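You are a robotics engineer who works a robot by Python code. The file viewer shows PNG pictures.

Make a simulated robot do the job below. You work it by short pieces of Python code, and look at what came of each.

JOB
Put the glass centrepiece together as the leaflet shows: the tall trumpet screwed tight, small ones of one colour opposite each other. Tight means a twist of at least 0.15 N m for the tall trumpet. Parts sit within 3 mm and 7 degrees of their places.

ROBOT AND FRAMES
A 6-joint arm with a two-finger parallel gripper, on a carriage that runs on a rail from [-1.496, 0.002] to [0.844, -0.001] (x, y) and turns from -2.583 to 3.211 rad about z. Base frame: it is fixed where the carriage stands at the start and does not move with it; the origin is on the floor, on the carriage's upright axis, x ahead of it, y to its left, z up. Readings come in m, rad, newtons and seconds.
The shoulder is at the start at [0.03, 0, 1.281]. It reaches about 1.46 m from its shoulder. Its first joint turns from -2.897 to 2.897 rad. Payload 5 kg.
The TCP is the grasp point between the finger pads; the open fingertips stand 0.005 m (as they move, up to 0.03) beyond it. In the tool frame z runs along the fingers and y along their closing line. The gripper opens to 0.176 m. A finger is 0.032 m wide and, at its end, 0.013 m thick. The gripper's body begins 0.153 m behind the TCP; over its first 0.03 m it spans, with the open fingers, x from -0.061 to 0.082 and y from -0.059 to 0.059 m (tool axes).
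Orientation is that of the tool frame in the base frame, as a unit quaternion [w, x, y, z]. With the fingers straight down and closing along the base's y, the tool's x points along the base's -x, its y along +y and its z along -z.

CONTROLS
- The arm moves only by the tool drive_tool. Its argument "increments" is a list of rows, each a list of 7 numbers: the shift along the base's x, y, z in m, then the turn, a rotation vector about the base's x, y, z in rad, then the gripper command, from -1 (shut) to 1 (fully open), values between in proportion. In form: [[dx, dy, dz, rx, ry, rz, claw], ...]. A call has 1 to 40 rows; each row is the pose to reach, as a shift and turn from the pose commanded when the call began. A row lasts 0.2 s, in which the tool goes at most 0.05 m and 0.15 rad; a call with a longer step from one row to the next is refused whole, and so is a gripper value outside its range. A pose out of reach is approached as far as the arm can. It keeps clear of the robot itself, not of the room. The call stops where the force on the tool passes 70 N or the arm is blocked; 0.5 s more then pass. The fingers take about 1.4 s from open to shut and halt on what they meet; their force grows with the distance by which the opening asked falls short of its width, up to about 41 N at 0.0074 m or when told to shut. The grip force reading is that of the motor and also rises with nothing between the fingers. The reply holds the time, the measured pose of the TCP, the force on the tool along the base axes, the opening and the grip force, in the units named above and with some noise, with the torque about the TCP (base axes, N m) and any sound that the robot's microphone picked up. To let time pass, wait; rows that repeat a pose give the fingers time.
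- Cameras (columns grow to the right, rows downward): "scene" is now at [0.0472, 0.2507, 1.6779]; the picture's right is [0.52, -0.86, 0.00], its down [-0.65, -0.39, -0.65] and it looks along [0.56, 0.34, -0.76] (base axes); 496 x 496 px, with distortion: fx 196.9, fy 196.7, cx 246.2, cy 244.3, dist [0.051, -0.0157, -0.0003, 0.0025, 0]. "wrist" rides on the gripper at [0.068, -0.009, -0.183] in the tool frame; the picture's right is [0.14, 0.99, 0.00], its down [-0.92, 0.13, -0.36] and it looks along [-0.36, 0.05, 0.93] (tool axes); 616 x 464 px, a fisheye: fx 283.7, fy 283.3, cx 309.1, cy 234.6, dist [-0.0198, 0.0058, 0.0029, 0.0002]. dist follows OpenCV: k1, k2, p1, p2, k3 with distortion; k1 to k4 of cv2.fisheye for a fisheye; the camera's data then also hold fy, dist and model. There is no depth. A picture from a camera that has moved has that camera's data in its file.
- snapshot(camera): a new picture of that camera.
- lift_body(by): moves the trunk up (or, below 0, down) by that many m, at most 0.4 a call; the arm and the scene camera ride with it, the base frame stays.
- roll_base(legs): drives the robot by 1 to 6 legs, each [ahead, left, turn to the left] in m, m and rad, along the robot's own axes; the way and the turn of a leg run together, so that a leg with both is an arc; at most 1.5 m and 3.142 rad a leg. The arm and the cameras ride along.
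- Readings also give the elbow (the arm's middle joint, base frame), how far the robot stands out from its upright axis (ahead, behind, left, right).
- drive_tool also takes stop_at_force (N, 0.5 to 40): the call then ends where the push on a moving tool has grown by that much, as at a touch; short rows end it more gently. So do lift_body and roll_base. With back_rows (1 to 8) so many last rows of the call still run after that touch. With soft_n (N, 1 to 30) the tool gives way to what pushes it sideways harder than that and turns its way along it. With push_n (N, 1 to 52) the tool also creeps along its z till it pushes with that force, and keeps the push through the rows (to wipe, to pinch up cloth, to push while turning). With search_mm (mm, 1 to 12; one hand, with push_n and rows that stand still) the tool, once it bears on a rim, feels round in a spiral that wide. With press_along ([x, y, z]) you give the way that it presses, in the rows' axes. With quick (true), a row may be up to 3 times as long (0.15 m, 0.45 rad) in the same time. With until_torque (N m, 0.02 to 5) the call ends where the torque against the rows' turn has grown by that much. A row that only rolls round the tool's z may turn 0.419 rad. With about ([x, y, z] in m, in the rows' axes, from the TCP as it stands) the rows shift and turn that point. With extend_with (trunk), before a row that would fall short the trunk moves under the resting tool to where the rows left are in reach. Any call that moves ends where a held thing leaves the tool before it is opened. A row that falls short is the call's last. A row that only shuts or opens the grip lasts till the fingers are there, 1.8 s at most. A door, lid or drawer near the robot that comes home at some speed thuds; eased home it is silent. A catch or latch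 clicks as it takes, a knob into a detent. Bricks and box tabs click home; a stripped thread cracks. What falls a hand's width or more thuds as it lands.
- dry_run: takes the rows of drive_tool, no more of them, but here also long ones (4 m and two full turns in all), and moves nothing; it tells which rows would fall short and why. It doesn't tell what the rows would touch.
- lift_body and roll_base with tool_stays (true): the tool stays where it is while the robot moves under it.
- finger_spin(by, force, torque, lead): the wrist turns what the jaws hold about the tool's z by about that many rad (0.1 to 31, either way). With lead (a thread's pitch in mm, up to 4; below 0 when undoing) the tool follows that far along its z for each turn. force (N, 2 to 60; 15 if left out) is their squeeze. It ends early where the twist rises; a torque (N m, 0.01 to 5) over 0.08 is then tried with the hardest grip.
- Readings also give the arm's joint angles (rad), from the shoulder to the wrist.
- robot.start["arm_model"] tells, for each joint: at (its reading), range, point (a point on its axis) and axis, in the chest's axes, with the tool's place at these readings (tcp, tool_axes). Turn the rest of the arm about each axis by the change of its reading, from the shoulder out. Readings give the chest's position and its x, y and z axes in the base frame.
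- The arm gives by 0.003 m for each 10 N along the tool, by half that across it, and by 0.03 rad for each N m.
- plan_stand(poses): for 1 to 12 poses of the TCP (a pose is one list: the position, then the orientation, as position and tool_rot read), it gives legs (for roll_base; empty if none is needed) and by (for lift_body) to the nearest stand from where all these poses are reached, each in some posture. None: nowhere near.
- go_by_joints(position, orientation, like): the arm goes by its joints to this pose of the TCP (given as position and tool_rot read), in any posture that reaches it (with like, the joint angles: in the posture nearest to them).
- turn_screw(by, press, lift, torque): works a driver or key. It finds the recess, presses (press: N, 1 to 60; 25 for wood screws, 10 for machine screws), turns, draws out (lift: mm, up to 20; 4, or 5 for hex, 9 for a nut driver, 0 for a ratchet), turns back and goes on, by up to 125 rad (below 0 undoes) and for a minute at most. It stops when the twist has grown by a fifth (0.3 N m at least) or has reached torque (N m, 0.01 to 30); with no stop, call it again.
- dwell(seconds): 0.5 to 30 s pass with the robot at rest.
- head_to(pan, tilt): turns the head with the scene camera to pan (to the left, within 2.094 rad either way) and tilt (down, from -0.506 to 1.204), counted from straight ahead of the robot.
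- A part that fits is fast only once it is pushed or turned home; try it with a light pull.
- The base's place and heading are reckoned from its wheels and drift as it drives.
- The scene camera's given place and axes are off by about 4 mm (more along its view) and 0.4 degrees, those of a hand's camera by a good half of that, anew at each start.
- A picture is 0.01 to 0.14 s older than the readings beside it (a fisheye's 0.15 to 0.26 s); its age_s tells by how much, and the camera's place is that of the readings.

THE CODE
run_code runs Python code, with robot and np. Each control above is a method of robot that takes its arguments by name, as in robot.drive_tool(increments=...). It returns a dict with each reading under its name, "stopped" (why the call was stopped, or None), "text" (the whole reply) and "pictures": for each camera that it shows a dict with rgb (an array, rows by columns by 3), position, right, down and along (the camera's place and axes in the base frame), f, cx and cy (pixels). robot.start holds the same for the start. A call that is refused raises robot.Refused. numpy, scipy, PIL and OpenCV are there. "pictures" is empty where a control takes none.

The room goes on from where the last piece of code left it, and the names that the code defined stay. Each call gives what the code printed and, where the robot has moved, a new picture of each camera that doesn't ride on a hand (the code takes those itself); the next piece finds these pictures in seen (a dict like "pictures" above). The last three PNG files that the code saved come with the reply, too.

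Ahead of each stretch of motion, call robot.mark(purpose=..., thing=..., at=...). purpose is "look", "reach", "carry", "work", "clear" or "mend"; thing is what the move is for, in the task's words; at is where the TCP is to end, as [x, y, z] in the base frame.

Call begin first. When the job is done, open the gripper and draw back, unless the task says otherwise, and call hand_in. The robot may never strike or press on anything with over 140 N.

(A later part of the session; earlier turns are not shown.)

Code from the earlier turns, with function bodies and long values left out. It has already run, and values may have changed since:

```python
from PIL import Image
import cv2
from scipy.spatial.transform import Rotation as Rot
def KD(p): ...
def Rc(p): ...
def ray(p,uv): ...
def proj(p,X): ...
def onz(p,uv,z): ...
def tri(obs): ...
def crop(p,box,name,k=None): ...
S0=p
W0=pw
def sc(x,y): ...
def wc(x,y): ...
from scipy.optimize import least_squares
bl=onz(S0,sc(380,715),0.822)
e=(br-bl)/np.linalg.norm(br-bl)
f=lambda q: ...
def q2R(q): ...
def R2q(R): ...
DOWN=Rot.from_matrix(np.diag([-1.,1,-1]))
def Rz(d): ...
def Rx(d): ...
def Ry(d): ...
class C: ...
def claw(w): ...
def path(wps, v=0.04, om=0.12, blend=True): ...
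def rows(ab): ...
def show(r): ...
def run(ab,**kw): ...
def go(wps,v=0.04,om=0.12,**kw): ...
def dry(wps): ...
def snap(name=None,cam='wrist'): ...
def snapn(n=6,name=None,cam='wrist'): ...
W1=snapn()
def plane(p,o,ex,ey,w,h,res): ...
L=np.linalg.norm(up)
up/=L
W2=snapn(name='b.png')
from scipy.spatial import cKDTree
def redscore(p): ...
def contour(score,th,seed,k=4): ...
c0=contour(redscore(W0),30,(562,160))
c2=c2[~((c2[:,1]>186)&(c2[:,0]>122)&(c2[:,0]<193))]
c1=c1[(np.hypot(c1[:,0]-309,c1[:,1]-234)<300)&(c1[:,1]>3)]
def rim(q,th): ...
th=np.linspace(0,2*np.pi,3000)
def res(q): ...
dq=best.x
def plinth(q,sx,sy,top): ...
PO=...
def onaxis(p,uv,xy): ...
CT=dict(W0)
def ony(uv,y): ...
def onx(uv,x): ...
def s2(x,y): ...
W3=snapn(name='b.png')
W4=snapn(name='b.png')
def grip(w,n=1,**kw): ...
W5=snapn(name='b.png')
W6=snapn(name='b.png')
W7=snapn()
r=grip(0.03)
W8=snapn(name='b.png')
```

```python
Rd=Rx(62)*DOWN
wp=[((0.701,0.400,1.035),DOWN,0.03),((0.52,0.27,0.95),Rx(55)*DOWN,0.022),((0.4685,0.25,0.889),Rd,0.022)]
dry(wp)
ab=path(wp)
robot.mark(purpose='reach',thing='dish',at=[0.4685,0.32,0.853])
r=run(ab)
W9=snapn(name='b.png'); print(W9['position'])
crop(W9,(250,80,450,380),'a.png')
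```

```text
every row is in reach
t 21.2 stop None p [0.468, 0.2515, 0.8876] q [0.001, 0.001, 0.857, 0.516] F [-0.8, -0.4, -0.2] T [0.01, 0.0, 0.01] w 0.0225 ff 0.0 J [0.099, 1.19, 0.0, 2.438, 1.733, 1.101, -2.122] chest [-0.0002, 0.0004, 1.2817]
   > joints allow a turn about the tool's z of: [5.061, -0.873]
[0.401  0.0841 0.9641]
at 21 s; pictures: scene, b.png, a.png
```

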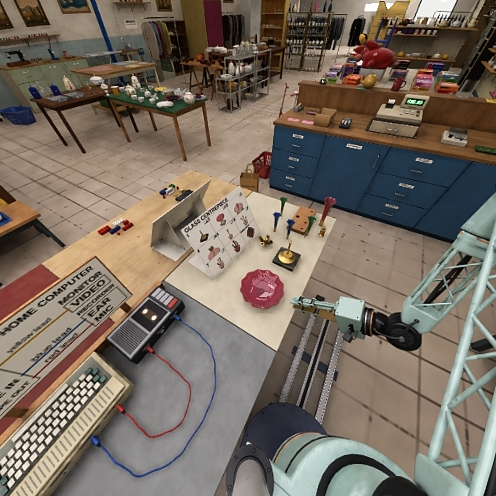

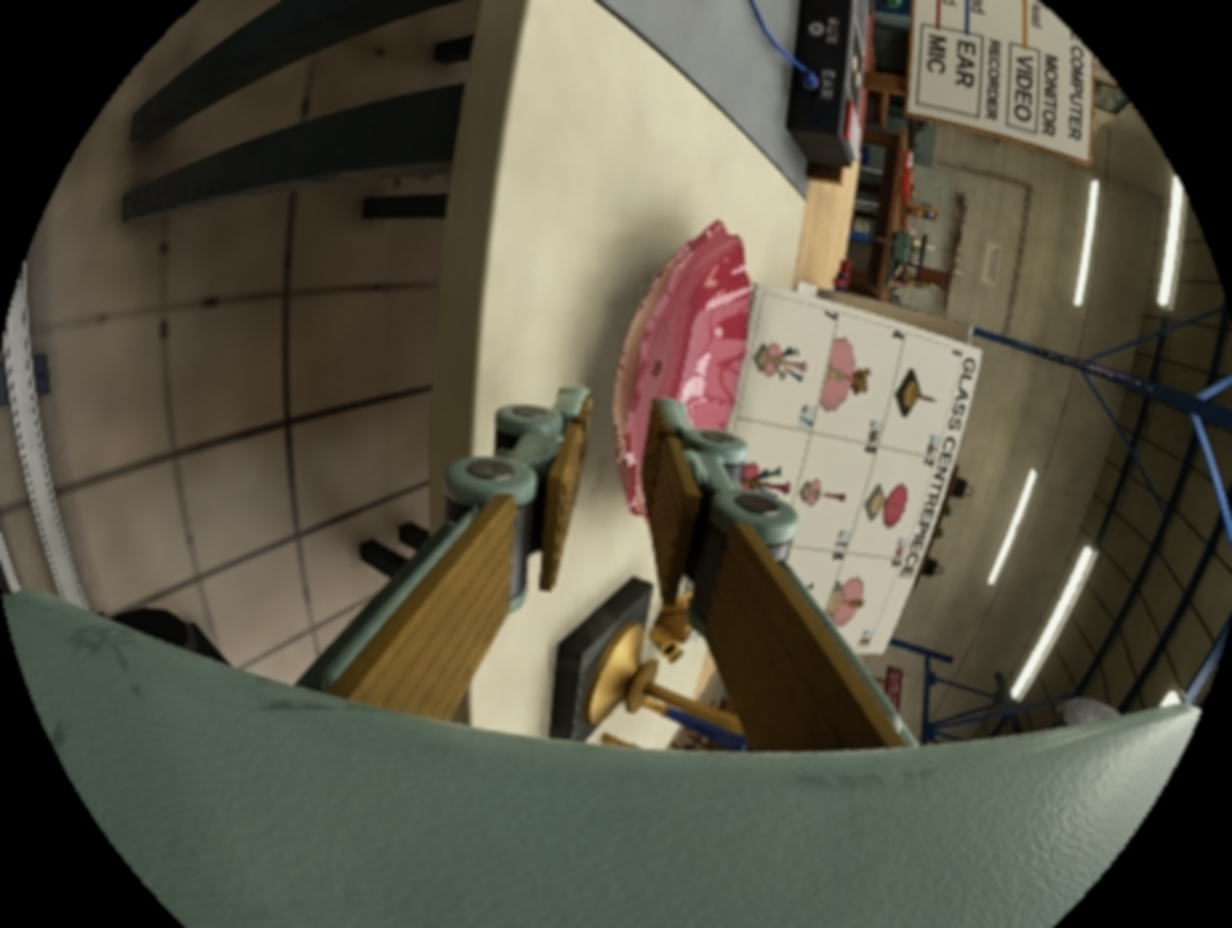

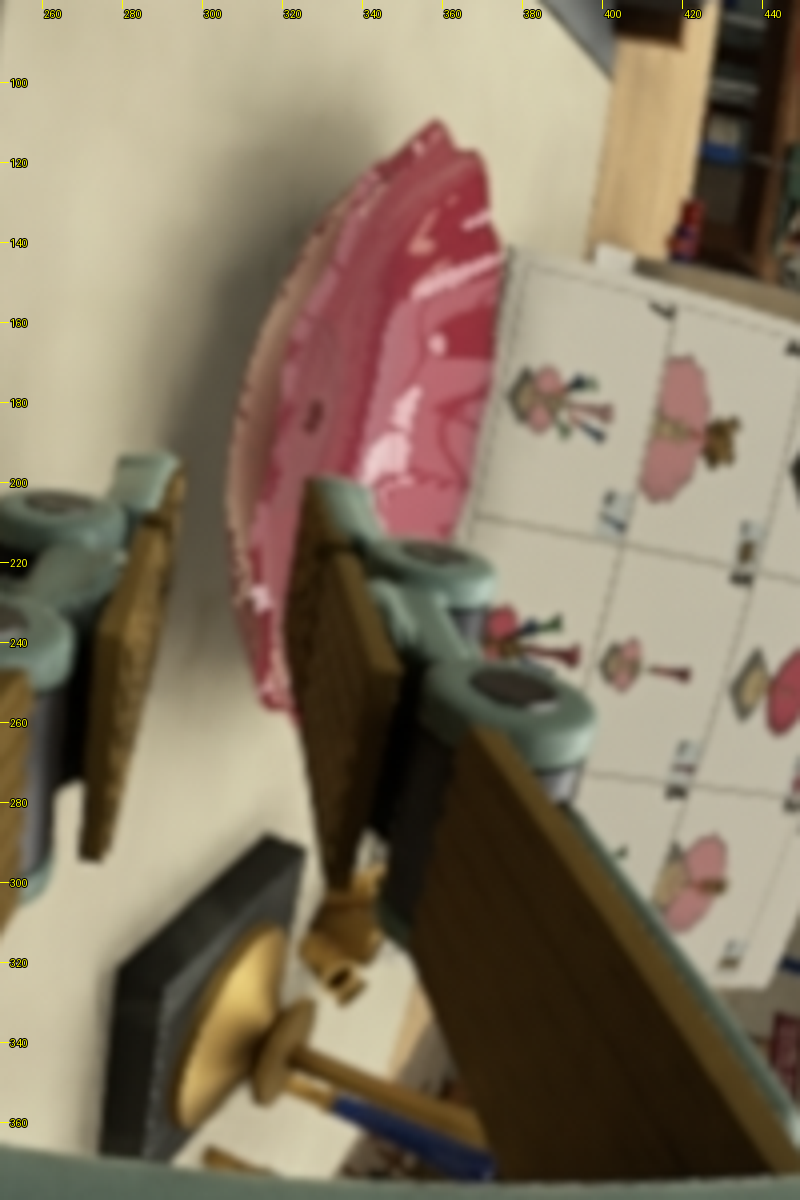

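```python
# leaflet plane: origin LO, axes e (right), dn (down)
LO=bl+up*(L+.01)-e*.01; LE=e.copy(); LD=-up.copy(); RES=0.0008
def lrect(p): return cv2.cvtColor(plane(p,LO,LE,LD,0.43,0.33,RES),cv2.COLOR_RGB2GRAY).astype(np.float32)
def LX(uv): return LO+uv[0]*RES*LE+uv[1]*RES*LD
ref=lrect(W1)
feat=np.array([(287,320),(735,260),(735,345),(1170,270),(292,560),(735,620),(735,510),(1172,540),(1172,620),(297,830),(297,920),(740,780),(740,890),(1175,838),(460,150),(100,70),(330,65),(560,62),(950,58),(480,440),(930,425),(1100,700),(470,725),(85,440),(90,730),(940,140)])*0.0003/RES
def lmatch(p,h=20,s=16,thr=0.86):
    g=lrect(p); out={}
    for i,(u,v) in enumerate(np.round(feat).astype(int)):
        t=cv2.getRectSubPix(ref,(2*h+1,2*h+1),(float(u),float(v))); im=cv2.getRectSubPix(g,(2*(h+s)+1,)*2,(float(u),float(v)))
        cs_=proj(p,np.array([LX((u+a*h,v+b*h)) for a in(-1,1) for b in(-1,1)]))
        if (np.hypot(cs_[:,0]-309,cs_[:,1]-234)>305).any() or cs_[:,1].min()<1 or cs_[:,0].max()>614 or cs_[:,1].max()>365: continue
        sg=max(.5,np.linalg.norm(LX((u,v))-p['position'])/0.3-.3)
        m=cv2.matchTemplate(im,cv2.GaussianBlur(t,(0,0),sg),cv2.TM_CCOEFF_NORMED); _,mx,_,(x,y)=cv2.minMaxLoc(m)
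        if mx<thr or not(0<x<2*s and 0<y<2*s): continue
        dx=.5*(m[y,x-1]-m[y,x+1])/(m[y,x-1]-2*m[y,x]+m[y,x+1]); dy=.5*(m[y-1,x]-m[y+1,x])/(m[y-1,x]-2*m[y,x]+m[y+1,x])
        out[i]=proj(p,LX((u+x+dx-s,v+y+dy-s)))
    return out
def blob(p,uv,score,rad=12,th=None):
    x,y=int(round(uv[0])),int(round(uv[1])); s=cv2.resize(score[y-rad:y+rad+1,x-rad:x+rad+1].astype(np.float32),None,fx=6,fy=6,interpolation=cv2.INTER_CUBIC)
    cs_,_=cv2.findContours((s>th).astype(np.uint8),cv2.RETR_LIST,cv2.CHAIN_APPROX_NONE)
    c0_=np.array([(rad+.5)*6]*2); best=None
    for c in cs_:
        M=cv2.moments(c)
        if M['m00']<30: continue
        cc=np.array([M['m10'],M['m01']])/M['m00']; d=np.linalg.norm(cc-c0_)+M['m00']/500
        if best is None or d<best[0]: best=(d,(cc+.5)/6-.5+[x-rad,y-rad],M['m00']/36)
    return best[1],best[2]
PICS=dict(W0=W0,W1=W1,W2=W2,W3=W3,W4=W4,W5=W5,W6=W6,W7=W7,W8=W8,W9=W9)
OBS={k:lmatch(p_) for k,p_ in PICS.items()}
print({k:len(v) for k,v in OBS.items()})
for k,uv in dict(W1=(146.5,313.5),W2=(273.5,325),W3=(403,211),W4=(431,237.5),W5=(431,237),W6=(436.5,266.5),W7=(440,270),W8=(440,270)).items():
    c,a=blob(PICS[k],uv,-PICS[k]['rgb'][...,0].astype(float),th=-120); OBS[k]['hub']=c; print(k,c,a)
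def corr(p,m,d=None):
    o=dict(p); R=Rc(p); o['position']=p['position']+R@m[:3]; R=R@Rot.from_rotvec(m[3:6]).as_matrix()
    if d is not None: o['position']=o['position']+d[:3]; R=Rot.from_rotvec(d[3:]).as_matrix()@R
    o['right'],o['down'],o['along']=R.T; return o
FING=[((.016,-.088,.005),(188,190.5)),((-.016,-.088,.005),(188,232)),((.016,.088,.005),(431,224)),((-.016,.088,.005),(419.5,262))]
def BA(fw=0):
    keys=list(PICS); ids=[i for i in {i for k in keys for i in OBS[k]} if sum(i in OBS[k] for k in keys)>=3]
    X0=np.array([tri([(PICS[k],OBS[k][i]) for k in keys if i in OBS[k]])[0] for i in ids])
    idx={k:[j for j,i in enumerate(ids) if i in OBS[k]] for k in keys}; uv={k:np.array([OBS[k][ids[j]] for j in idx[k]]) for k in keys}
    nk=len(keys)
    def f(x):
        m=x[:6]*1e-3; d=x[6:6+6*nk].reshape(-1,6)*1e-3; X=X0+x[6+6*nk:].reshape(-1,3)*1e-3
        o=[m[:3]/.0025,m[3:]/.004,(d[:,:3]/.0006).ravel(),(d[:,3:]/.001).ravel()]
        ct=corr(CT,m)
        o.append(fw*np.concatenate([proj(ct,a)-b for a,b in FING]))
        for j,k in enumerate(keys):
            if idx[k]:
                z=((proj(corr(PICS[k],m,d[j]),X[idx[k]])-uv[k])/.25).ravel(); o.append(z/(1+z*z/4)**.25)
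        return np.concatenate(o)
    r=least_squares(f,np.zeros(6+6*nk+3*len(ids)),max_nfev=25); x=r.x*1e-3
    cov=np.linalg.inv(r.jac.T@r.jac)
    print('mount(tool mm)',Rc(CT)@r.x[:3],'rot mrad',r.x[3:6],'sd',np.sqrt(np.diag(cov))[:6],'rms',np.sqrt(np.mean(r.fun[6+6*nk+8:]**2))*.25)
    return x[:6],dict(zip(keys,x[6:6+6*nk].reshape(-1,6))),dict(zip(ids,X0+x[6+6*nk:].reshape(-1,3)))
M,Dl,XS=BA()
for k in Dl: print(k,(Dl[k]*1e3).round(1))
print(XS['hub']); print([proj(corr(CT,M),a)-b for a,b in FING])
crop(W9,(295,100,385,270),'a.png')
```

```text
{'W0': 4, 'W1': 26, 'W2': 22, 'W3': 13, 'W4': 6, 'W5': 6, 'W6': 7, 'W7': 6, 'W8': 6, 'W9': 19}
W1 [146.5813 313.5287] 23.02777777777778
W2 [273.6444 324.7909] 5.472222222222222
W3 [403.1432 210.9687] 18.541666666666668
W4 [430.7573 237.6082] 33.81944444444444
W5 [430.4275 237.2437] 35.02777777777778
W6 [436.2132 266.1266] 25.09722222222222
W7 [440.0016 269.9502] 27.73611111111111
W8 [439.3107 270.0121] 27.458333333333332
mount(tool mm) [ 0.1228  4.4635 -0.5129] rot mrad [4.88   0.7729 1.9603] sd [0.8327 2.3294 1.1002 1.3415 1.4274 1.3394] rms 0.09451537373132017
W0 [ 0.3 -0.1 -0.1 -0.3 -0.4 -0.7]
W1 [-1.2 -0.5  0.1 -0.4  0.9  1.5]
W2 [ 1.   1.   0.1  0.2 -2.9 -0. ]
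W3 [ 0.   0.   0.8  0.8  1.3 -0.8]
W4 [-0.7 -0.4 -0.9 -0.8  0.9 -0. ]
W5 [ 0.5  0.2 -0.5 -0.1 -0.1 -0.6]
W6 [-0.7  0.1 -0.3 -0.1  0.4  0.6]
W7 [ 0.2 -0.7  0.  -0.5 -0.2 -0.2]
W8 [ 0.2  0.9  0.6  0.9 -0.5  0.2]
W9 [ 0.4 -0.6 -0.   0.4  0.5 -1.4]
[0.7526 0.5589 0.8551]
[array([-2.6356,  3.2378]), array([-2.4742,  2.4693]), array([-8.4461,  1.2024]), array([-7.8741,  1.5123])]
at 21 s; pictures: a.png
```

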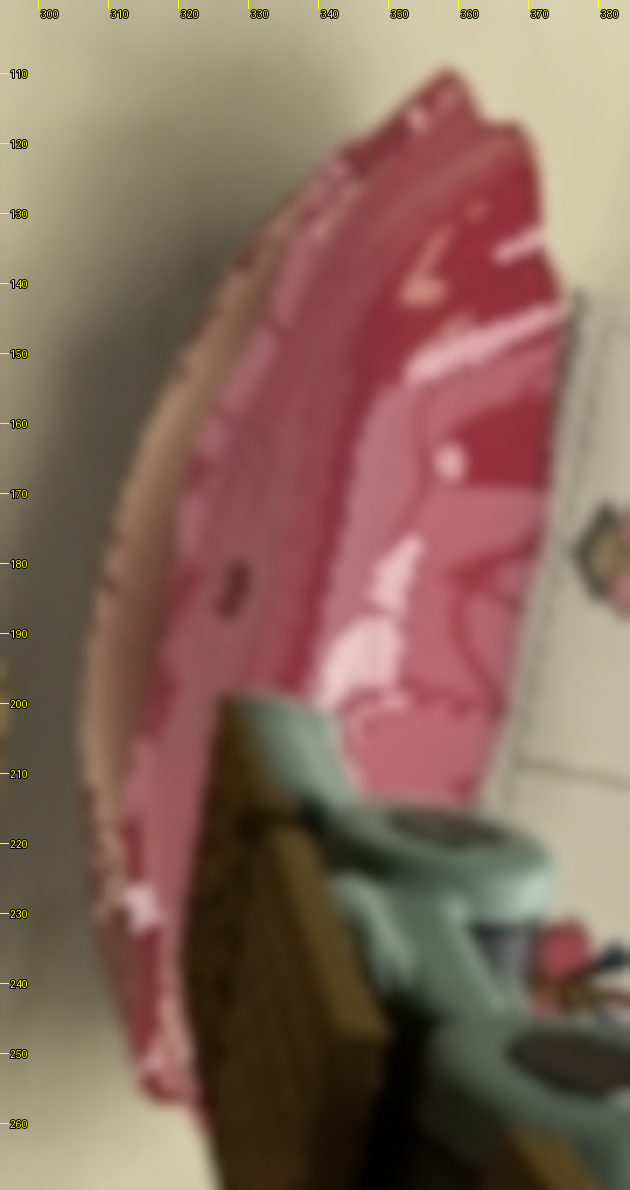

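```python
r=robot.dwell(seconds=0.5); show(r)
W10=snapn(); print(W9['position'],W10['position'],W9['along'],W10['along'],W9['right'],W10['right'])
PICS['W10']=W10; OBS['W10']=lmatch(W10)
print(np.mean([OBS['W10'][i]-OBS['W9'][i] for i in OBS['W9'] if i in OBS['W10']],0))
P=np.array([XS[i] for i in XS if i!='hub']); F=np.array([np.round(feat[i]) for i in XS if i!='hub'])
c=P.mean(0); nn=np.linalg.svd(P-c)[2][2]; print(nn,((P-c)@nn*1e3).round(1), np.cross(LE,LD),(LO-c)@nn)
```

```text
t 21.8 stop None p [0.4683, 0.2513, 0.8879] q [0.0, 0.0, 0.858, 0.514] F [0.1, 0.3, -0.4] T [-0.01, 0.01, 0.01] w 0.0225 ff 0.1 J [0.098, 1.187, 0.0, 2.436, 1.733, 1.096, -2.117] chest [-0.0002, 0.0001, 1.2816]
   > mean force: [-0.31, -0.06, -0.46]
[0.401  0.0841 0.9641] [0.4011 0.0851 0.9659] [ 0.3614  0.8462 -0.3918] [ 0.3589  0.8455 -0.3954] [-0.14    0.4646  0.8743] [-0.139   0.4674  0.8731]
[1.0268 2.1786]
[-0.0774 -0.8652  0.4954] [ 0.8 -0.1  0.1  0.3  0.2  0.1  0.  -0.3 -0.3  0.1  0.2 -0.3 -0.1 -0.5
 -0.   0.2  0.2 -0.2  0.1 -0.2 -0.3] [ 0.1023  0.8562 -0.5064] -0.0012611021304992673
at 22 s; pictures: scene
```

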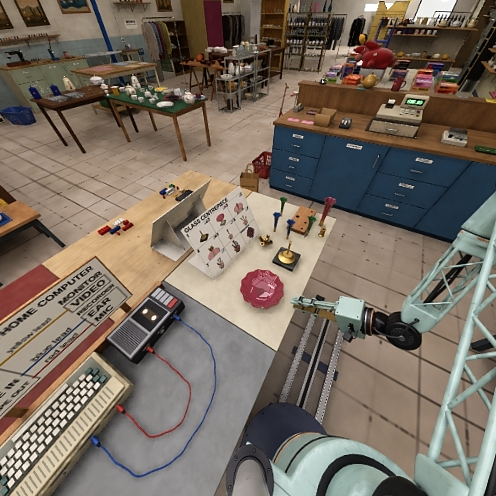

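```python
LOOSE={'W1','W2','W3','W4','W6','W9'}
def BA(fw=1):
    keys=list(PICS); ids=[i for i in {i for k in keys for i in OBS[k]} if sum(i in OBS[k] for k in keys)>=3]
    X0=np.array([tri([(PICS[k],OBS[k][i]) for k in keys if i in OBS[k]])[0] for i in ids])
    idx={k:[j for j,i in enumerate(ids) if i in OBS[k]] for k in keys}; uv={k:np.array([OBS[k][ids[j]] for j in idx[k]]) for k in keys}
    nk=len(keys); sg=np.array([[.0018]*3+[.004]*3 if k in LOOSE else [.0006]*3+[.0012]*3 for k in keys])
    def f(x):
        m=x[:6]*1e-3; d=x[6:6+6*nk].reshape(-1,6)*1e-3; X=X0+x[6+6*nk:].reshape(-1,3)*1e-3
        o=[m[:3]/.0025,m[3:]/.004,(d/sg).ravel()]
        ct=corr(CT,m)
        o.append(fw*np.concatenate([proj(ct,a)-b for a,b in FING]))
        for uv_,z in(((306.5,261.7),-.043),((308.2,208),.06)):
            o.append([fw*onz(ct,uv_,z)[1]/.0004])
        for j,k in enumerate(keys):
            if idx[k]:
                z=((proj(corr(PICS[k],m,d[j]),X[idx[k]])-uv[k])/.2).ravel(); o.append(z/(1+z*z/4)**.25)
        return np.concatenate(o)
    r=least_squares(f,np.zeros(6+6*nk+3*len(ids)),max_nfev=25); x=r.x*1e-3
    cov=np.linalg.inv(r.jac.T@r.jac)
    print('mount(tool mm)',Rc(CT)@r.x[:3],'rot mrad',r.x[3:6],'sd',np.sqrt(np.diag(cov))[:6],'rms',np.sqrt(np.mean(r.fun[6+6*nk+10:]**2))*.2)
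    return x[:6],dict(zip(keys,x[6:6+6*nk].reshape(-1,6))),dict(zip(ids,X0+x[6+6*nk:].reshape(-1,3)))
M,Dl,XS=BA()
for k in Dl: print(k,(Dl[k]*1e3).round(1))
print(XS['hub']); print([proj(corr(CT,M),a)-b for a,b in FING])
V={k:corr(PICS[k],M,Dl[k]) for k in PICS}; CTc=corr(CT,M)
print('dish hole',tri([(V['W2'],(196.5,151.3)),(V['W0'],wc(511,238)),(V['W9'],(327.8,183.8))]))
print('rod top old',tri([(V['W3'],(310.2,211)),(V['W4'],(311.3,262.5)),(V['W0'],(574.7,276))]))
PO2=[(V['W2'] if p_ is W2 else V['W0'],uv,s_,w_) for p_,uv,s_,w_ in PO if p_ is not S0]+[(V['W3'],(273,134.5),(-1,-1,1),1),(V['W3'],(360.3,148.5),(-1,1,1),1),(V['W3'],(344.3,229.8),(1,1,1),1),(V['W4'],(261,136.3),(-1,-1,1),1),(V['W4'],(377.7,155),(-1,1,1),1)]
r=least_squares(lambda q:np.concatenate([w_*(proj(p_,plinth(q,*s_))-uv) for p_,uv,s_,w_ in PO2]),[.73,.42,.815,.02,.055,0]); print(r.x,r.fun.round(1))
def edge(c): return c[(np.hypot(c[:,0]-309,c[:,1]-234)<300)&(c[:,1]>3)]
c3=edge(contour(redscore(W3),38,(340,45))); c8=edge(contour(redscore(W8),38,(380,55)))
c9=contour(redscore(W9),38,(360,135)); c9=c9[(c9[:,0]>358)&(c9[:,1]<210)]
def res(q):
    X=rim(q,th); return np.concatenate([w_*cKDTree(proj(V[k],X)).query(c_[::4])[0] for k,c_,w_ in(('W2',c2,1),('W1',c1,1),('W0',c0,.5),('W3',c3,1),('W8',c8,1),('W9',c9,1))])
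best=least_squares(res,dq,loss='soft_l1',x_scale=[.01]*6+[.1]); print(best.x,np.sqrt(np.mean(best.fun**2))); dq=best.x
def over(p,box,name,sets,k=None):
    k=crop(p,box,name,k); im=Image.open(name); from PIL import ImageDraw; d=ImageDraw.Draw(im)
    for X,col in sets:
        for u,v in (proj(p,np.reshape(X,(-1,3)))-box[:2]+.5)*k: d.ellipse([u-1,v-1,u+1,v+1],fill=col)
    im.save(name)
over(V['W9'],(295,100,385,270),'a.png',[(rim(dq,th[::10]),'cyan')])
over(V['W2'],(100,45,300,255),'b.png',[(rim(dq,th[::10]),'cyan')])
```

```text
mount(tool mm) [-2.6086  0.8385  2.6816] rot mrad [ 1.9272 -0.2108  0.0902] sd [0.4158 0.4852 0.731  1.6173 1.6378 1.6093] rms 0.04863172729277831
W0 [ 0.2  0.1  0.1  0.6 -0.6 -0.5]
W1 [-0.6 -4.2  1.6 -4.1  1.1  3.4]
W2 [ 0.7  0.7  0.5 -0.7 -6.6 -2.4]
W3 [ 0.2  0.1 -0.2  0.5  5.1 -0.6]
W4 [-1.1 -0.3 -0.9 -1.2  3.3 -0.5]
W5 [-0.1  0.2 -0.6 -0.2  0.7 -0.7]
W6 [-0.9  0.4 -0.5 -0.3  1.1  0.7]
W7 [-0.  -0.6 -0.  -0.5  0.2 -0.2]
W8 [ 0.   1.   0.4  1.2 -0.2  0.4]
W9 [ 0.6 -0.3  1.2  2.6  0.5 -3.1]
W10 [ 0.  -0.3 -0.2 -0.2 -0.8  0.1]
[0.7538 0.553  0.8557]
[array([0.4873, 0.0148]), array([0.3853, 0.2257]), array([-1.4412, -0.7164]), array([-1.2852,  0.0815])]
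dish hole (array([0.4723, 0.4276, 0.823 ]), [0.0011, 0.0015, 0.0005])
rod top old (array([0.7404, 0.4255, 0.9693]), [0.0008, 0.0004, 0.0005])
[ 0.7392  0.4255  0.8224  0.018   0.0562 -1.0755] [-0.2 -1.  -0.9  0.3  0.6 -0.1  0.3 -0.4 -0.3 -0.9  0.7 -0.2  1.  -0.3
  0.6  0.5  0.5  0.4  1.   0.4  0.1  0.2 -0.3  0.2 -0.5 -0.1 -0.2  0.3
 -0.4  0.6]
[ 0.4725  0.4274  0.8544  0.0991 -0.0031  0.0001  0.4223] 3.631062324147203
at 22 s; pictures: a.png, b.png
```

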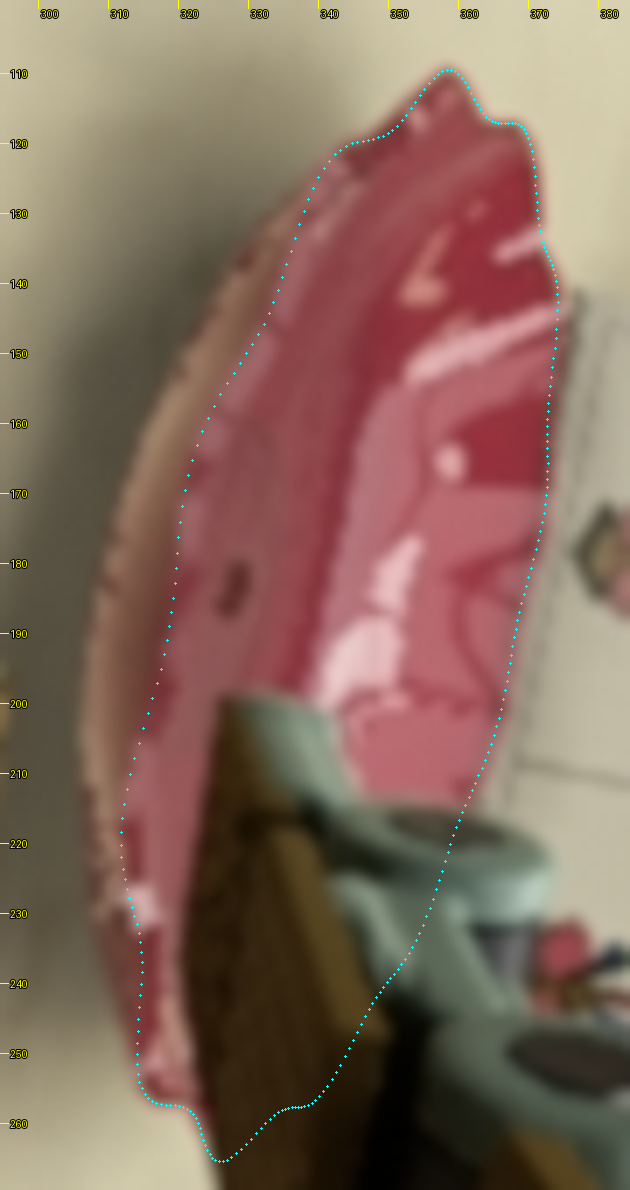

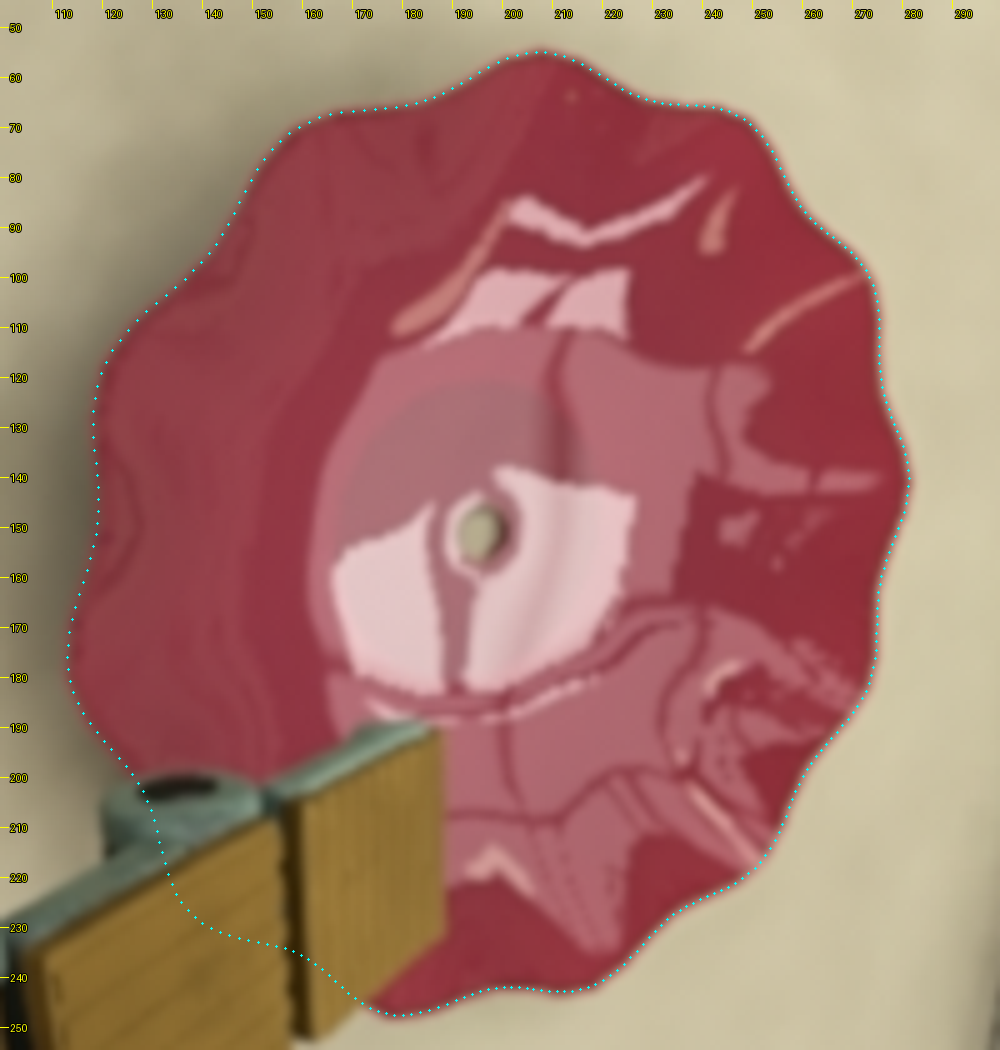

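```python
sil=[(338,125.5),(330,135),(320,150.5),(313,165),(308.5,180),(306,200),(306.7,220),(309,235),(313,248)]
for z in np.arange(.82,.857,.004):
    print(round(z,3),np.array([np.linalg.norm(onz(V['W9'],uv,z)[:2]-dq[:2]) for uv in sil]))
def onxc(uv,x): v=ray(CTc,uv);return CTc['position']+v*(x-CTc['position'][0])/v[0]
for uv in[(295,194),(326,199),(279,193),(342,203)]: print(onxc(uv,.016))
for uv in[(248.5,207),(373,225),(223.5,238),(398.5,258)]: print(onxc(uv,.016),onxc(uv,.014))
crop(W10,(215,170,410,310),'a.png')
```

```text
0.82 [0.0794 0.065  0.0544 0.0523 0.0518 0.0523 0.0587 0.0719 0.0923]
0.824 [0.0782 0.067  0.0603 0.06   0.06   0.0595 0.0627 0.0723 0.0891]
0.828 [0.0783 0.0702 0.0667 0.0678 0.0682 0.067  0.0677 0.074  0.0871]
0.832 [0.0796 0.0744 0.0736 0.0758 0.0763 0.0747 0.0734 0.0768 0.0862]
0.836 [0.082  0.0794 0.0809 0.0837 0.0845 0.0825 0.0796 0.0806 0.0865]
0.84 [0.0854 0.0851 0.0883 0.0918 0.0927 0.0904 0.0864 0.0853 0.088 ]
0.844 [0.0898 0.0914 0.096  0.0998 0.1009 0.0983 0.0934 0.0907 0.0907]
0.848 [0.095  0.0982 0.1038 0.1079 0.109  0.1064 0.1008 0.0967 0.0943]
0.852 [0.1009 0.1053 0.1117 0.1161 0.1172 0.1144 0.1084 0.1033 0.099 ]
0.856 [0.1073 0.1127 0.1197 0.1242 0.1254 0.1225 0.1161 0.1102 0.1044]
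[ 0.016  -0.0125  0.0319]
[0.016  0.0114 0.0294]
[ 0.016  -0.0245  0.0283]
[0.016  0.0232 0.024 ]
[ 0.016  -0.0384 -0.0178] [ 0.014  -0.0396 -0.0112]
[ 0.016   0.0377 -0.0203] [ 0.014   0.0396 -0.0138]
[ 0.016  -0.0393 -0.0687] [ 0.014  -0.0405 -0.0642]
[ 0.016   0.0405 -0.0658] [ 0.014   0.0425 -0.0612]
at 22 s; pictures: a.png
```

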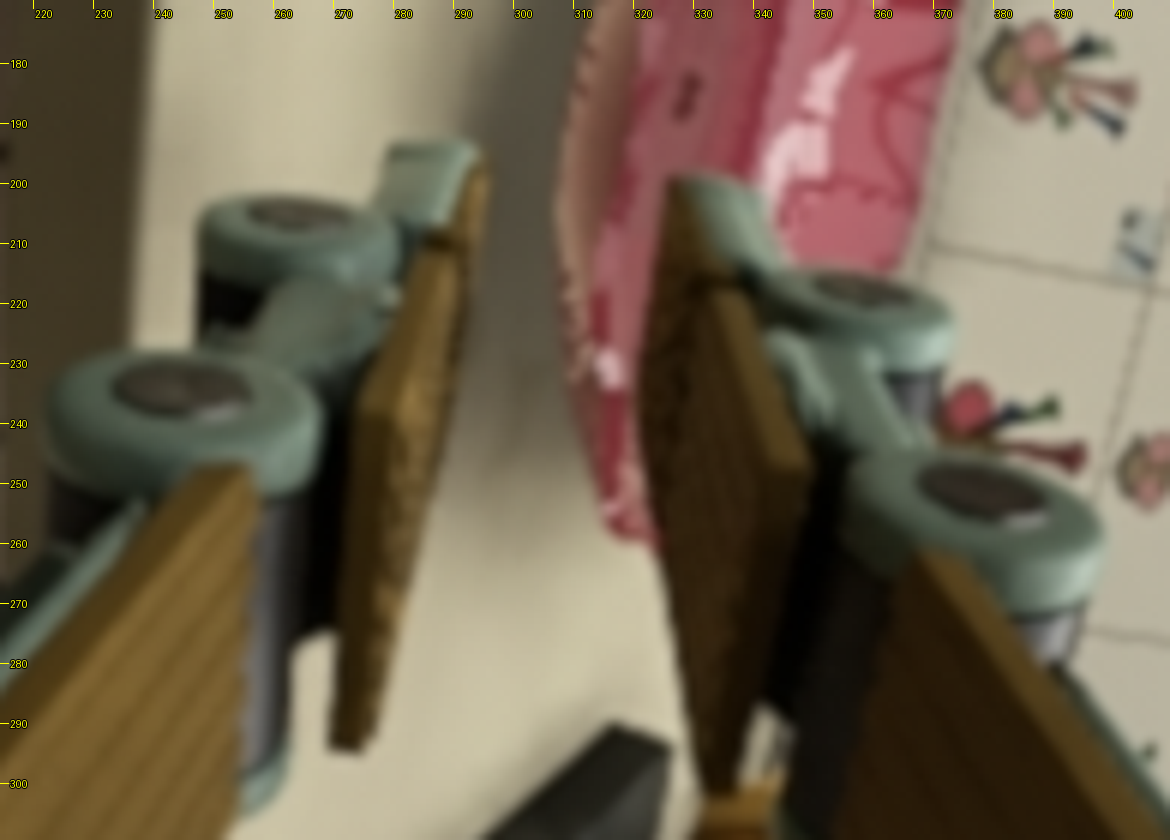

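```python
Rd=Rz(9.2)*Rx(53)*DOWN; zt=Rd.apply([0,0,1]); yt=Rd.apply([0,1,0])
ur=np.array([np.cos(np.radians(279.2)),np.sin(np.radians(279.2)),0])
G=np.array([dq[0],dq[1],0.8555])+0.102*ur+0.0025*yt; print(G)
robot.mark(purpose='reach',thing='dish',at=G.tolist())
r=go([(G-0.05*zt,Rd,0.014),(G-0.028*zt,Rd,0.014)],v=0.02,om=0.07)
CAM0=np.array([0.068,-0.009,-0.183]); RCT=Rc(CT)
def toolpose(p):
    # tool pose from a corrected camera pose
    R=Rc(p)@Rc(CTc).T; return p['position']-R@CTc['position'],Rot.from_matrix(R)
def register(p,extra=None,loose=False,verbose=True):
    ob=lmatch(p); ids=[i for i in ob if i in XS]; X=[XS[i] for i in ids]; uv=[ob[i] for i in ids]
    for a,b in (extra or []): X.append(a);uv.append(b)
    if len(X)<2: print('no registration'); return corr(p,M)
    X=np.array(X);uv=np.array(uv); sg=np.array([.0018]*3+[.004]*3 if loose else [.0006]*3+[.0012]*3)
    def f(x):
        z=((proj(corr(p,M,x*1e-3),X)-uv)/.3).ravel(); return np.r_[x*1e-3/sg,z/(1+z*z/4)**.25]
    r=least_squares(f,np.zeros(6))
    if verbose: print('reg',len(X),r.x.round(1),'rms',round(np.sqrt(np.mean(r.fun[6:]**2))*.3,2))
    return corr(p,M,r.x*1e-3)
def look(key,name='b.png',wait=True):
    if wait: r=robot.dwell(seconds=0.5); show(r); C.last=r
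    p=snapn(name=name); RAW[key]=p; V[key]=register(p,loose=not wait); tp,tR=toolpose(V[key])
    print('tool',tp,'minus cmd',(tp-C.p)*1e3,'rot err mrad',(tR*C.R.inv()).as_rotvec()*1e3); return V[key]
RAW={}
p=look('d1')
over(p,(250,120,400,290),'a.png',[(rim(dq,th[::10]),'cyan'),([G+zt*s for s in np.arange(0,.03,.003)],'lime')])
```

```text
[0.4885 0.3282 0.8575]
t 23.5 stop None p [0.4932, 0.305, 0.8739] q [-0.037, -0.072, 0.892, 0.445] F [1.5, -0.6, -0.4] T [-0.02, 0.01, 0.03] w 0.0147 ff 0.1 J [-0.086, 1.096, 0.0, 2.335, 1.71, 0.934, -1.93] chest [0.0, 0.0002, 1.2816]
   > joints allow a turn about the tool's z of: [4.887, -1.047]
t 24.0 stop None p [0.4931, 0.3048, 0.8744] q [-0.036, -0.073, 0.893, 0.444] F [-0.1, -0.5, -0.5] T [-0.03, -0.01, -0.01] w 0.0147 ff 0.1 J [-0.086, 1.094, 0.0, 2.337, 1.714, 0.934, -1.932] chest [-0.0002, 0.0001, 1.2816]
   > mean force: [-0.11, 0.34, -0.07]
reg 19 [ 0.7  0.  -0.3 -0.9 -0.3 -1.4] rms 0.06
tool [0.4933 0.3052 0.8734] minus cmd [ 1.2263 -0.9859 -0.995 ] rot err mrad [-0.2951 -0.5148 -2.2591]
at 24 s; pictures: scene, b.png, a.png
```

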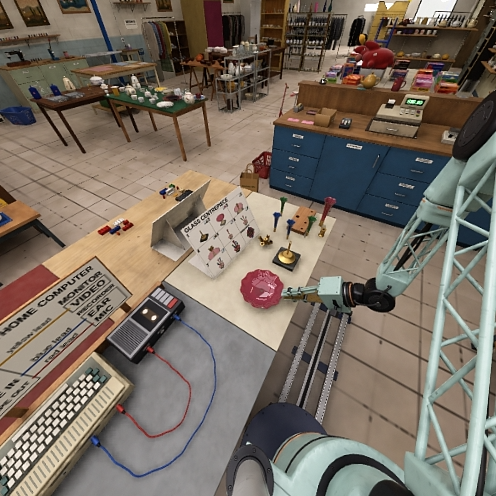

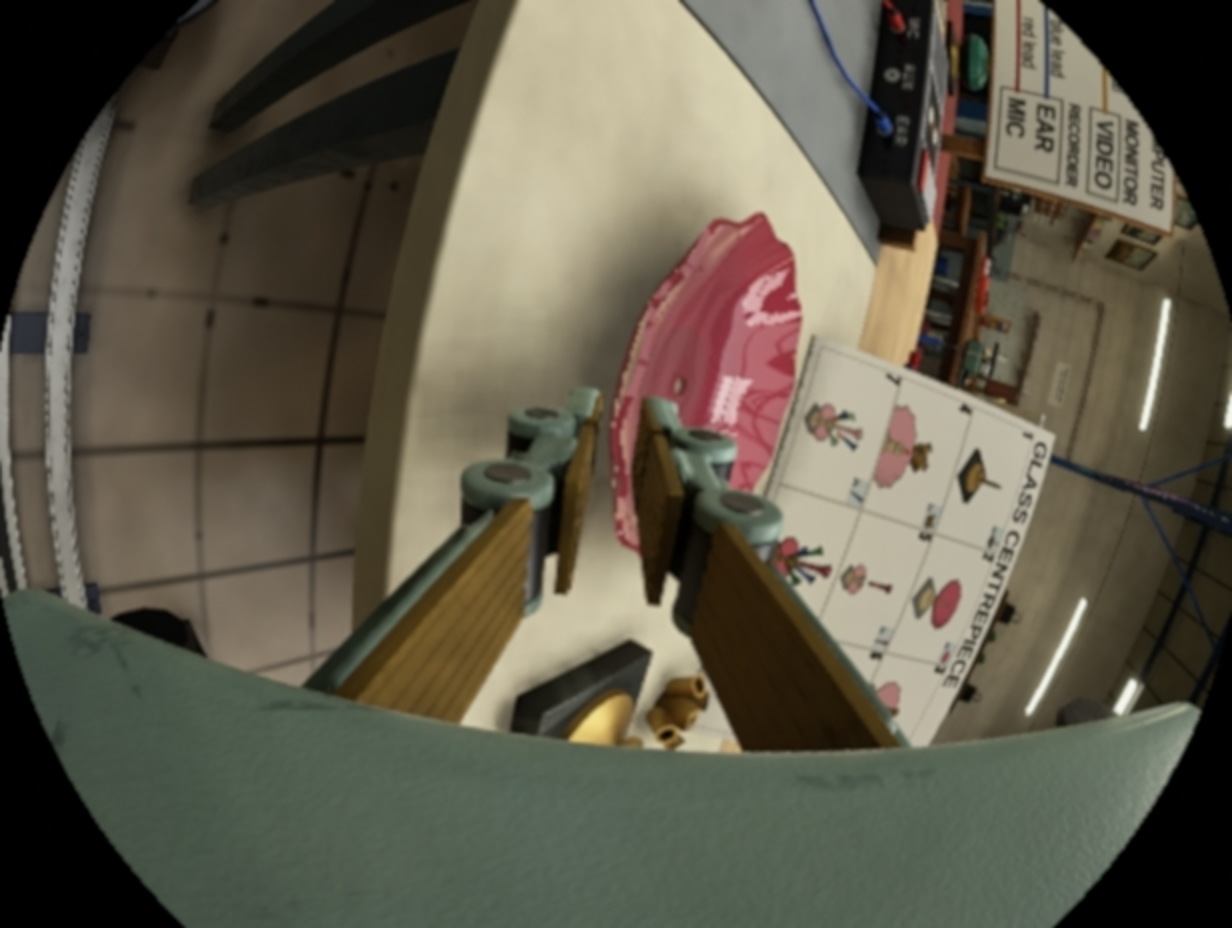

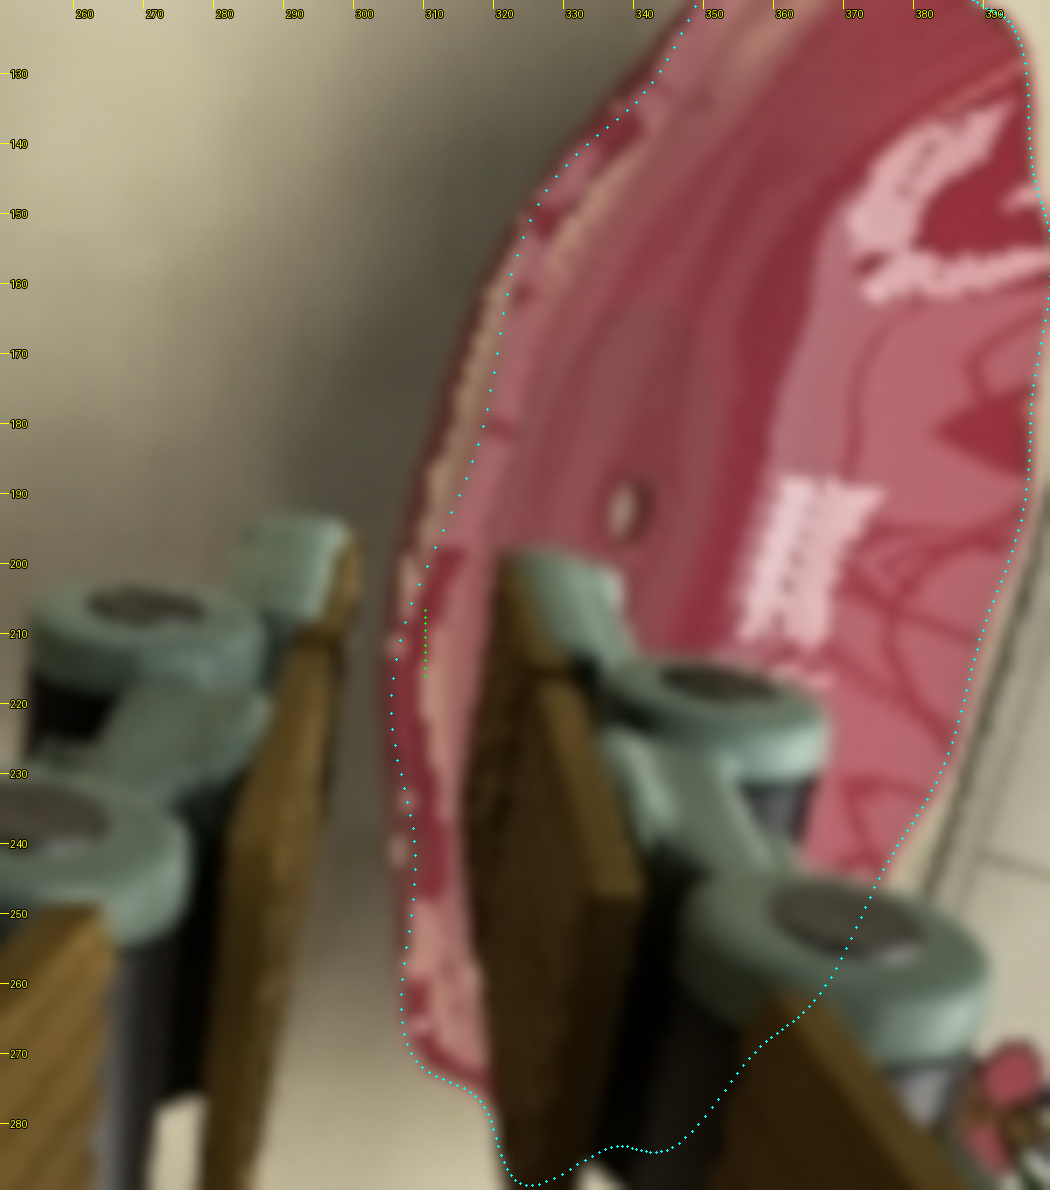

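```python
r=go([(G+0.001*yt,Rd,0.014)],v=0.005,stop_at_force=6)
p=look('d2',wait=False)
over(p,(250,120,400,290),'a.png',[(rim(dq,th[::10]),'cyan')])
```

```text
t 26.0 stop None p [0.4878, 0.3298, 0.8572] q [-0.036, -0.073, 0.893, 0.444] F [0.0, 0.1, -0.6] T [0.01, -0.01, 0.03] w 0.0147 ff 0.1 J [-0.133, 1.127, 0.0, 2.327, 1.773, 0.951, -1.957] chest [-0.0001, 0.0001, 1.2816]
   > joints allow a turn about the tool's z of: [4.887, -1.047]
reg 19 [ 0.3 -0.1  0.3 -0.3 -1.1  1.5] rms 0.06
tool [0.4892 0.328  0.8568] minus cmd [ 0.794  -0.8055 -1.4825] rot err mrad [ 0.712  -0.1523 -0.659 ]
at 26 s; pictures: scene, b.png, a.png
```

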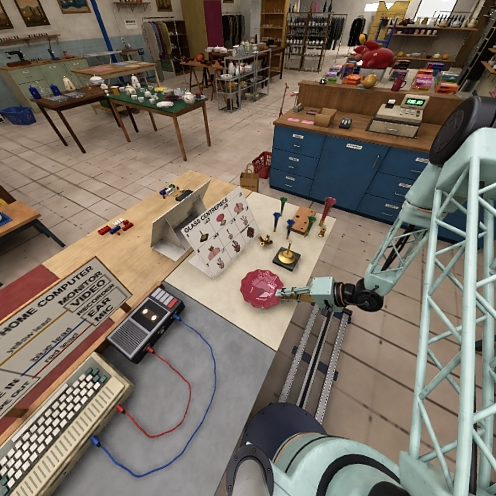

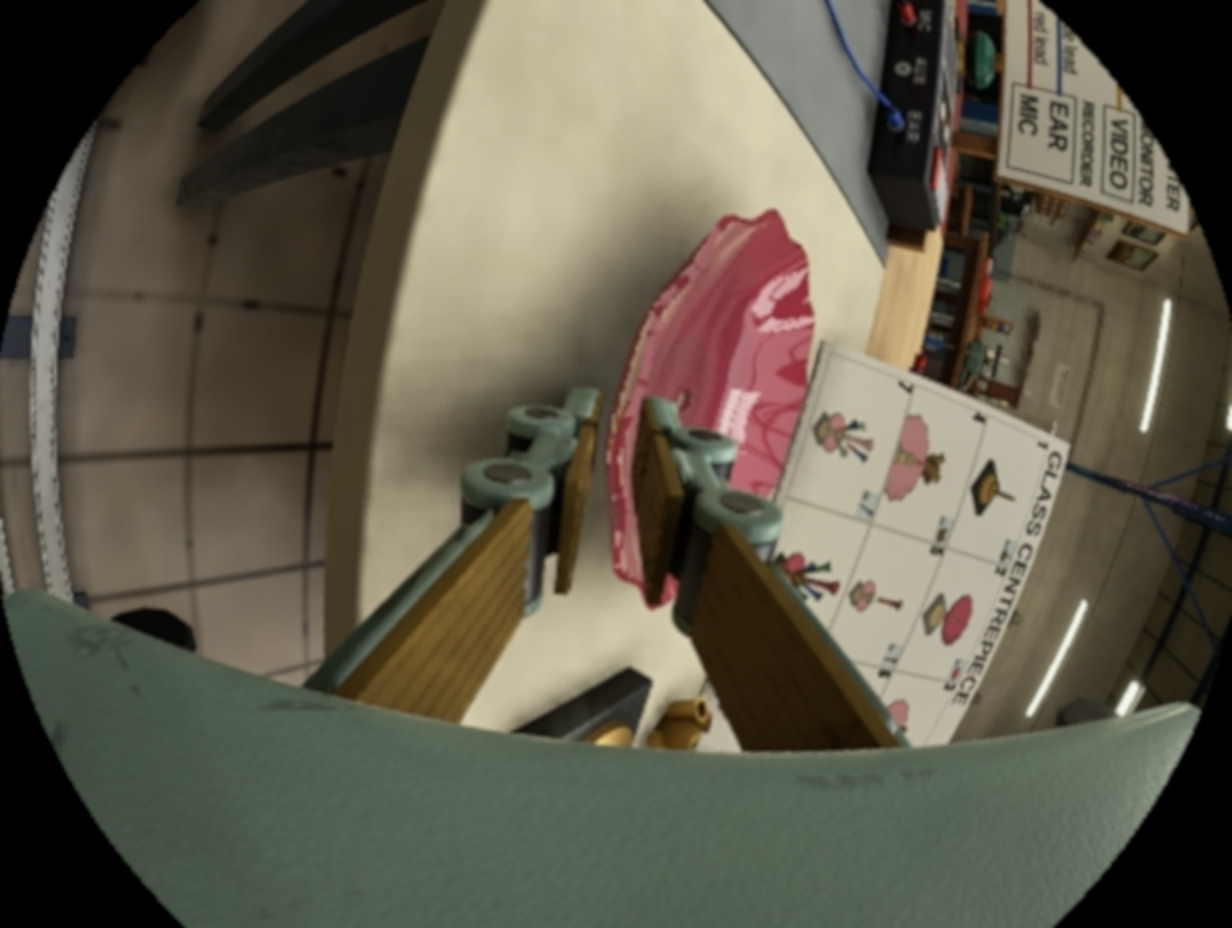

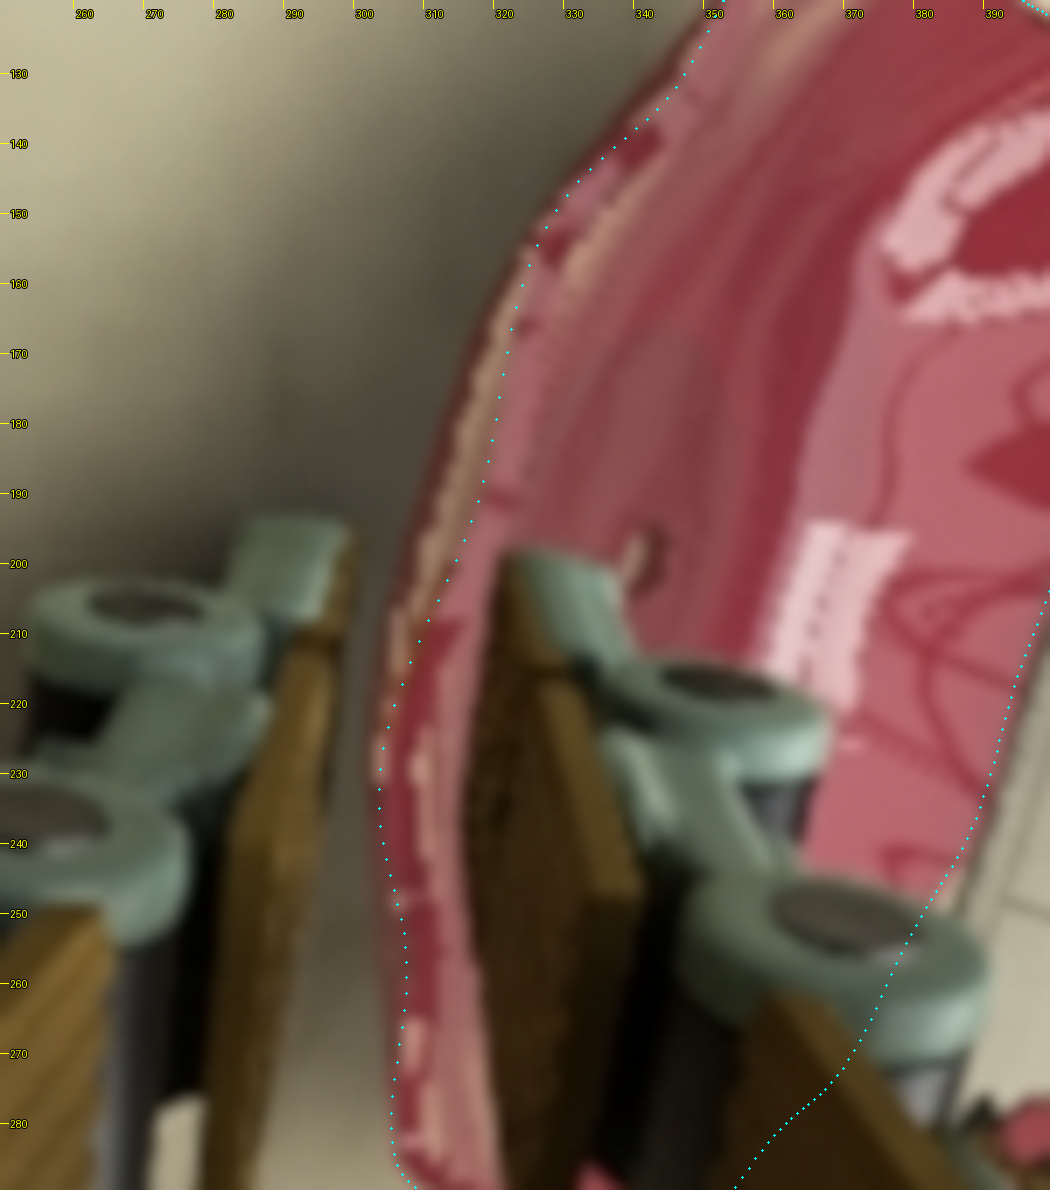

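```python
r=grip(0.0)
robot.mark(purpose='carry',thing='dish',at=[0.717,0.30,0.905])
r=go([(C.p+[0,0,0.03],None,0)],v=0.008)
p=look('d3')
over(p,(250,90,420,310),'a.png',[(rim(dq,th[::10])+[0,0,.03],'cyan')])
```

```text
t 26.8 stop None p [0.4892, 0.3292, 0.856] q [-0.036, -0.071, 0.891, 0.447] F [-0.5, 1.4, 2.9] T [0.18, 0.0, -0.01] w 0.0059 ff 39.1 J [-0.131, 1.127, 0.0, 2.327, 1.77, 0.955, -1.955] chest [-0.0003, 0.0001, 1.2816]
   > mean force: [0.21, 0.99, 1.65]
   > joints allow a turn about the tool's z of: [4.887, -1.047]
t 28.3 stop None p [0.4891, 0.3301, 0.8872] q [-0.035, -0.072, 0.893, 0.442] F [-0.6, -0.6, -3.4] T [-0.33, -0.04, 0.0] w 0.0059 ff 39.4 J [-0.136, 1.068, 0.0, 2.351, 1.758, 0.942, -1.918] chest [-0.0002, 0.0001, 1.2816]
   > joints allow a turn about the tool's z of: [4.887, -1.047]
t 28.8 stop None p [0.4893, 0.3301, 0.887] q [-0.035, -0.072, 0.893, 0.443] F [-0.8, -0.1, -3.0] T [-0.31, -0.06, -0.01] w 0.0059 ff 39.5 J [-0.136, 1.07, 0.0, 2.351, 1.756, 0.944, -1.918] chest [-0.0001, 0.0002, 1.2816]
   > mean force: [0.14, -0.24, -3.13]
reg 18 [ 0.2  0.3 -0.4 -1.3 -1.   0.2] rms 0.1
tool [0.4893 0.3295 0.8872] minus cmd [ 0.8619  0.6618 -1.0539] rot err mrad [-3.9995 -0.662  -3.2124]
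at 29 s; pictures: scene, b.png, a.png
```

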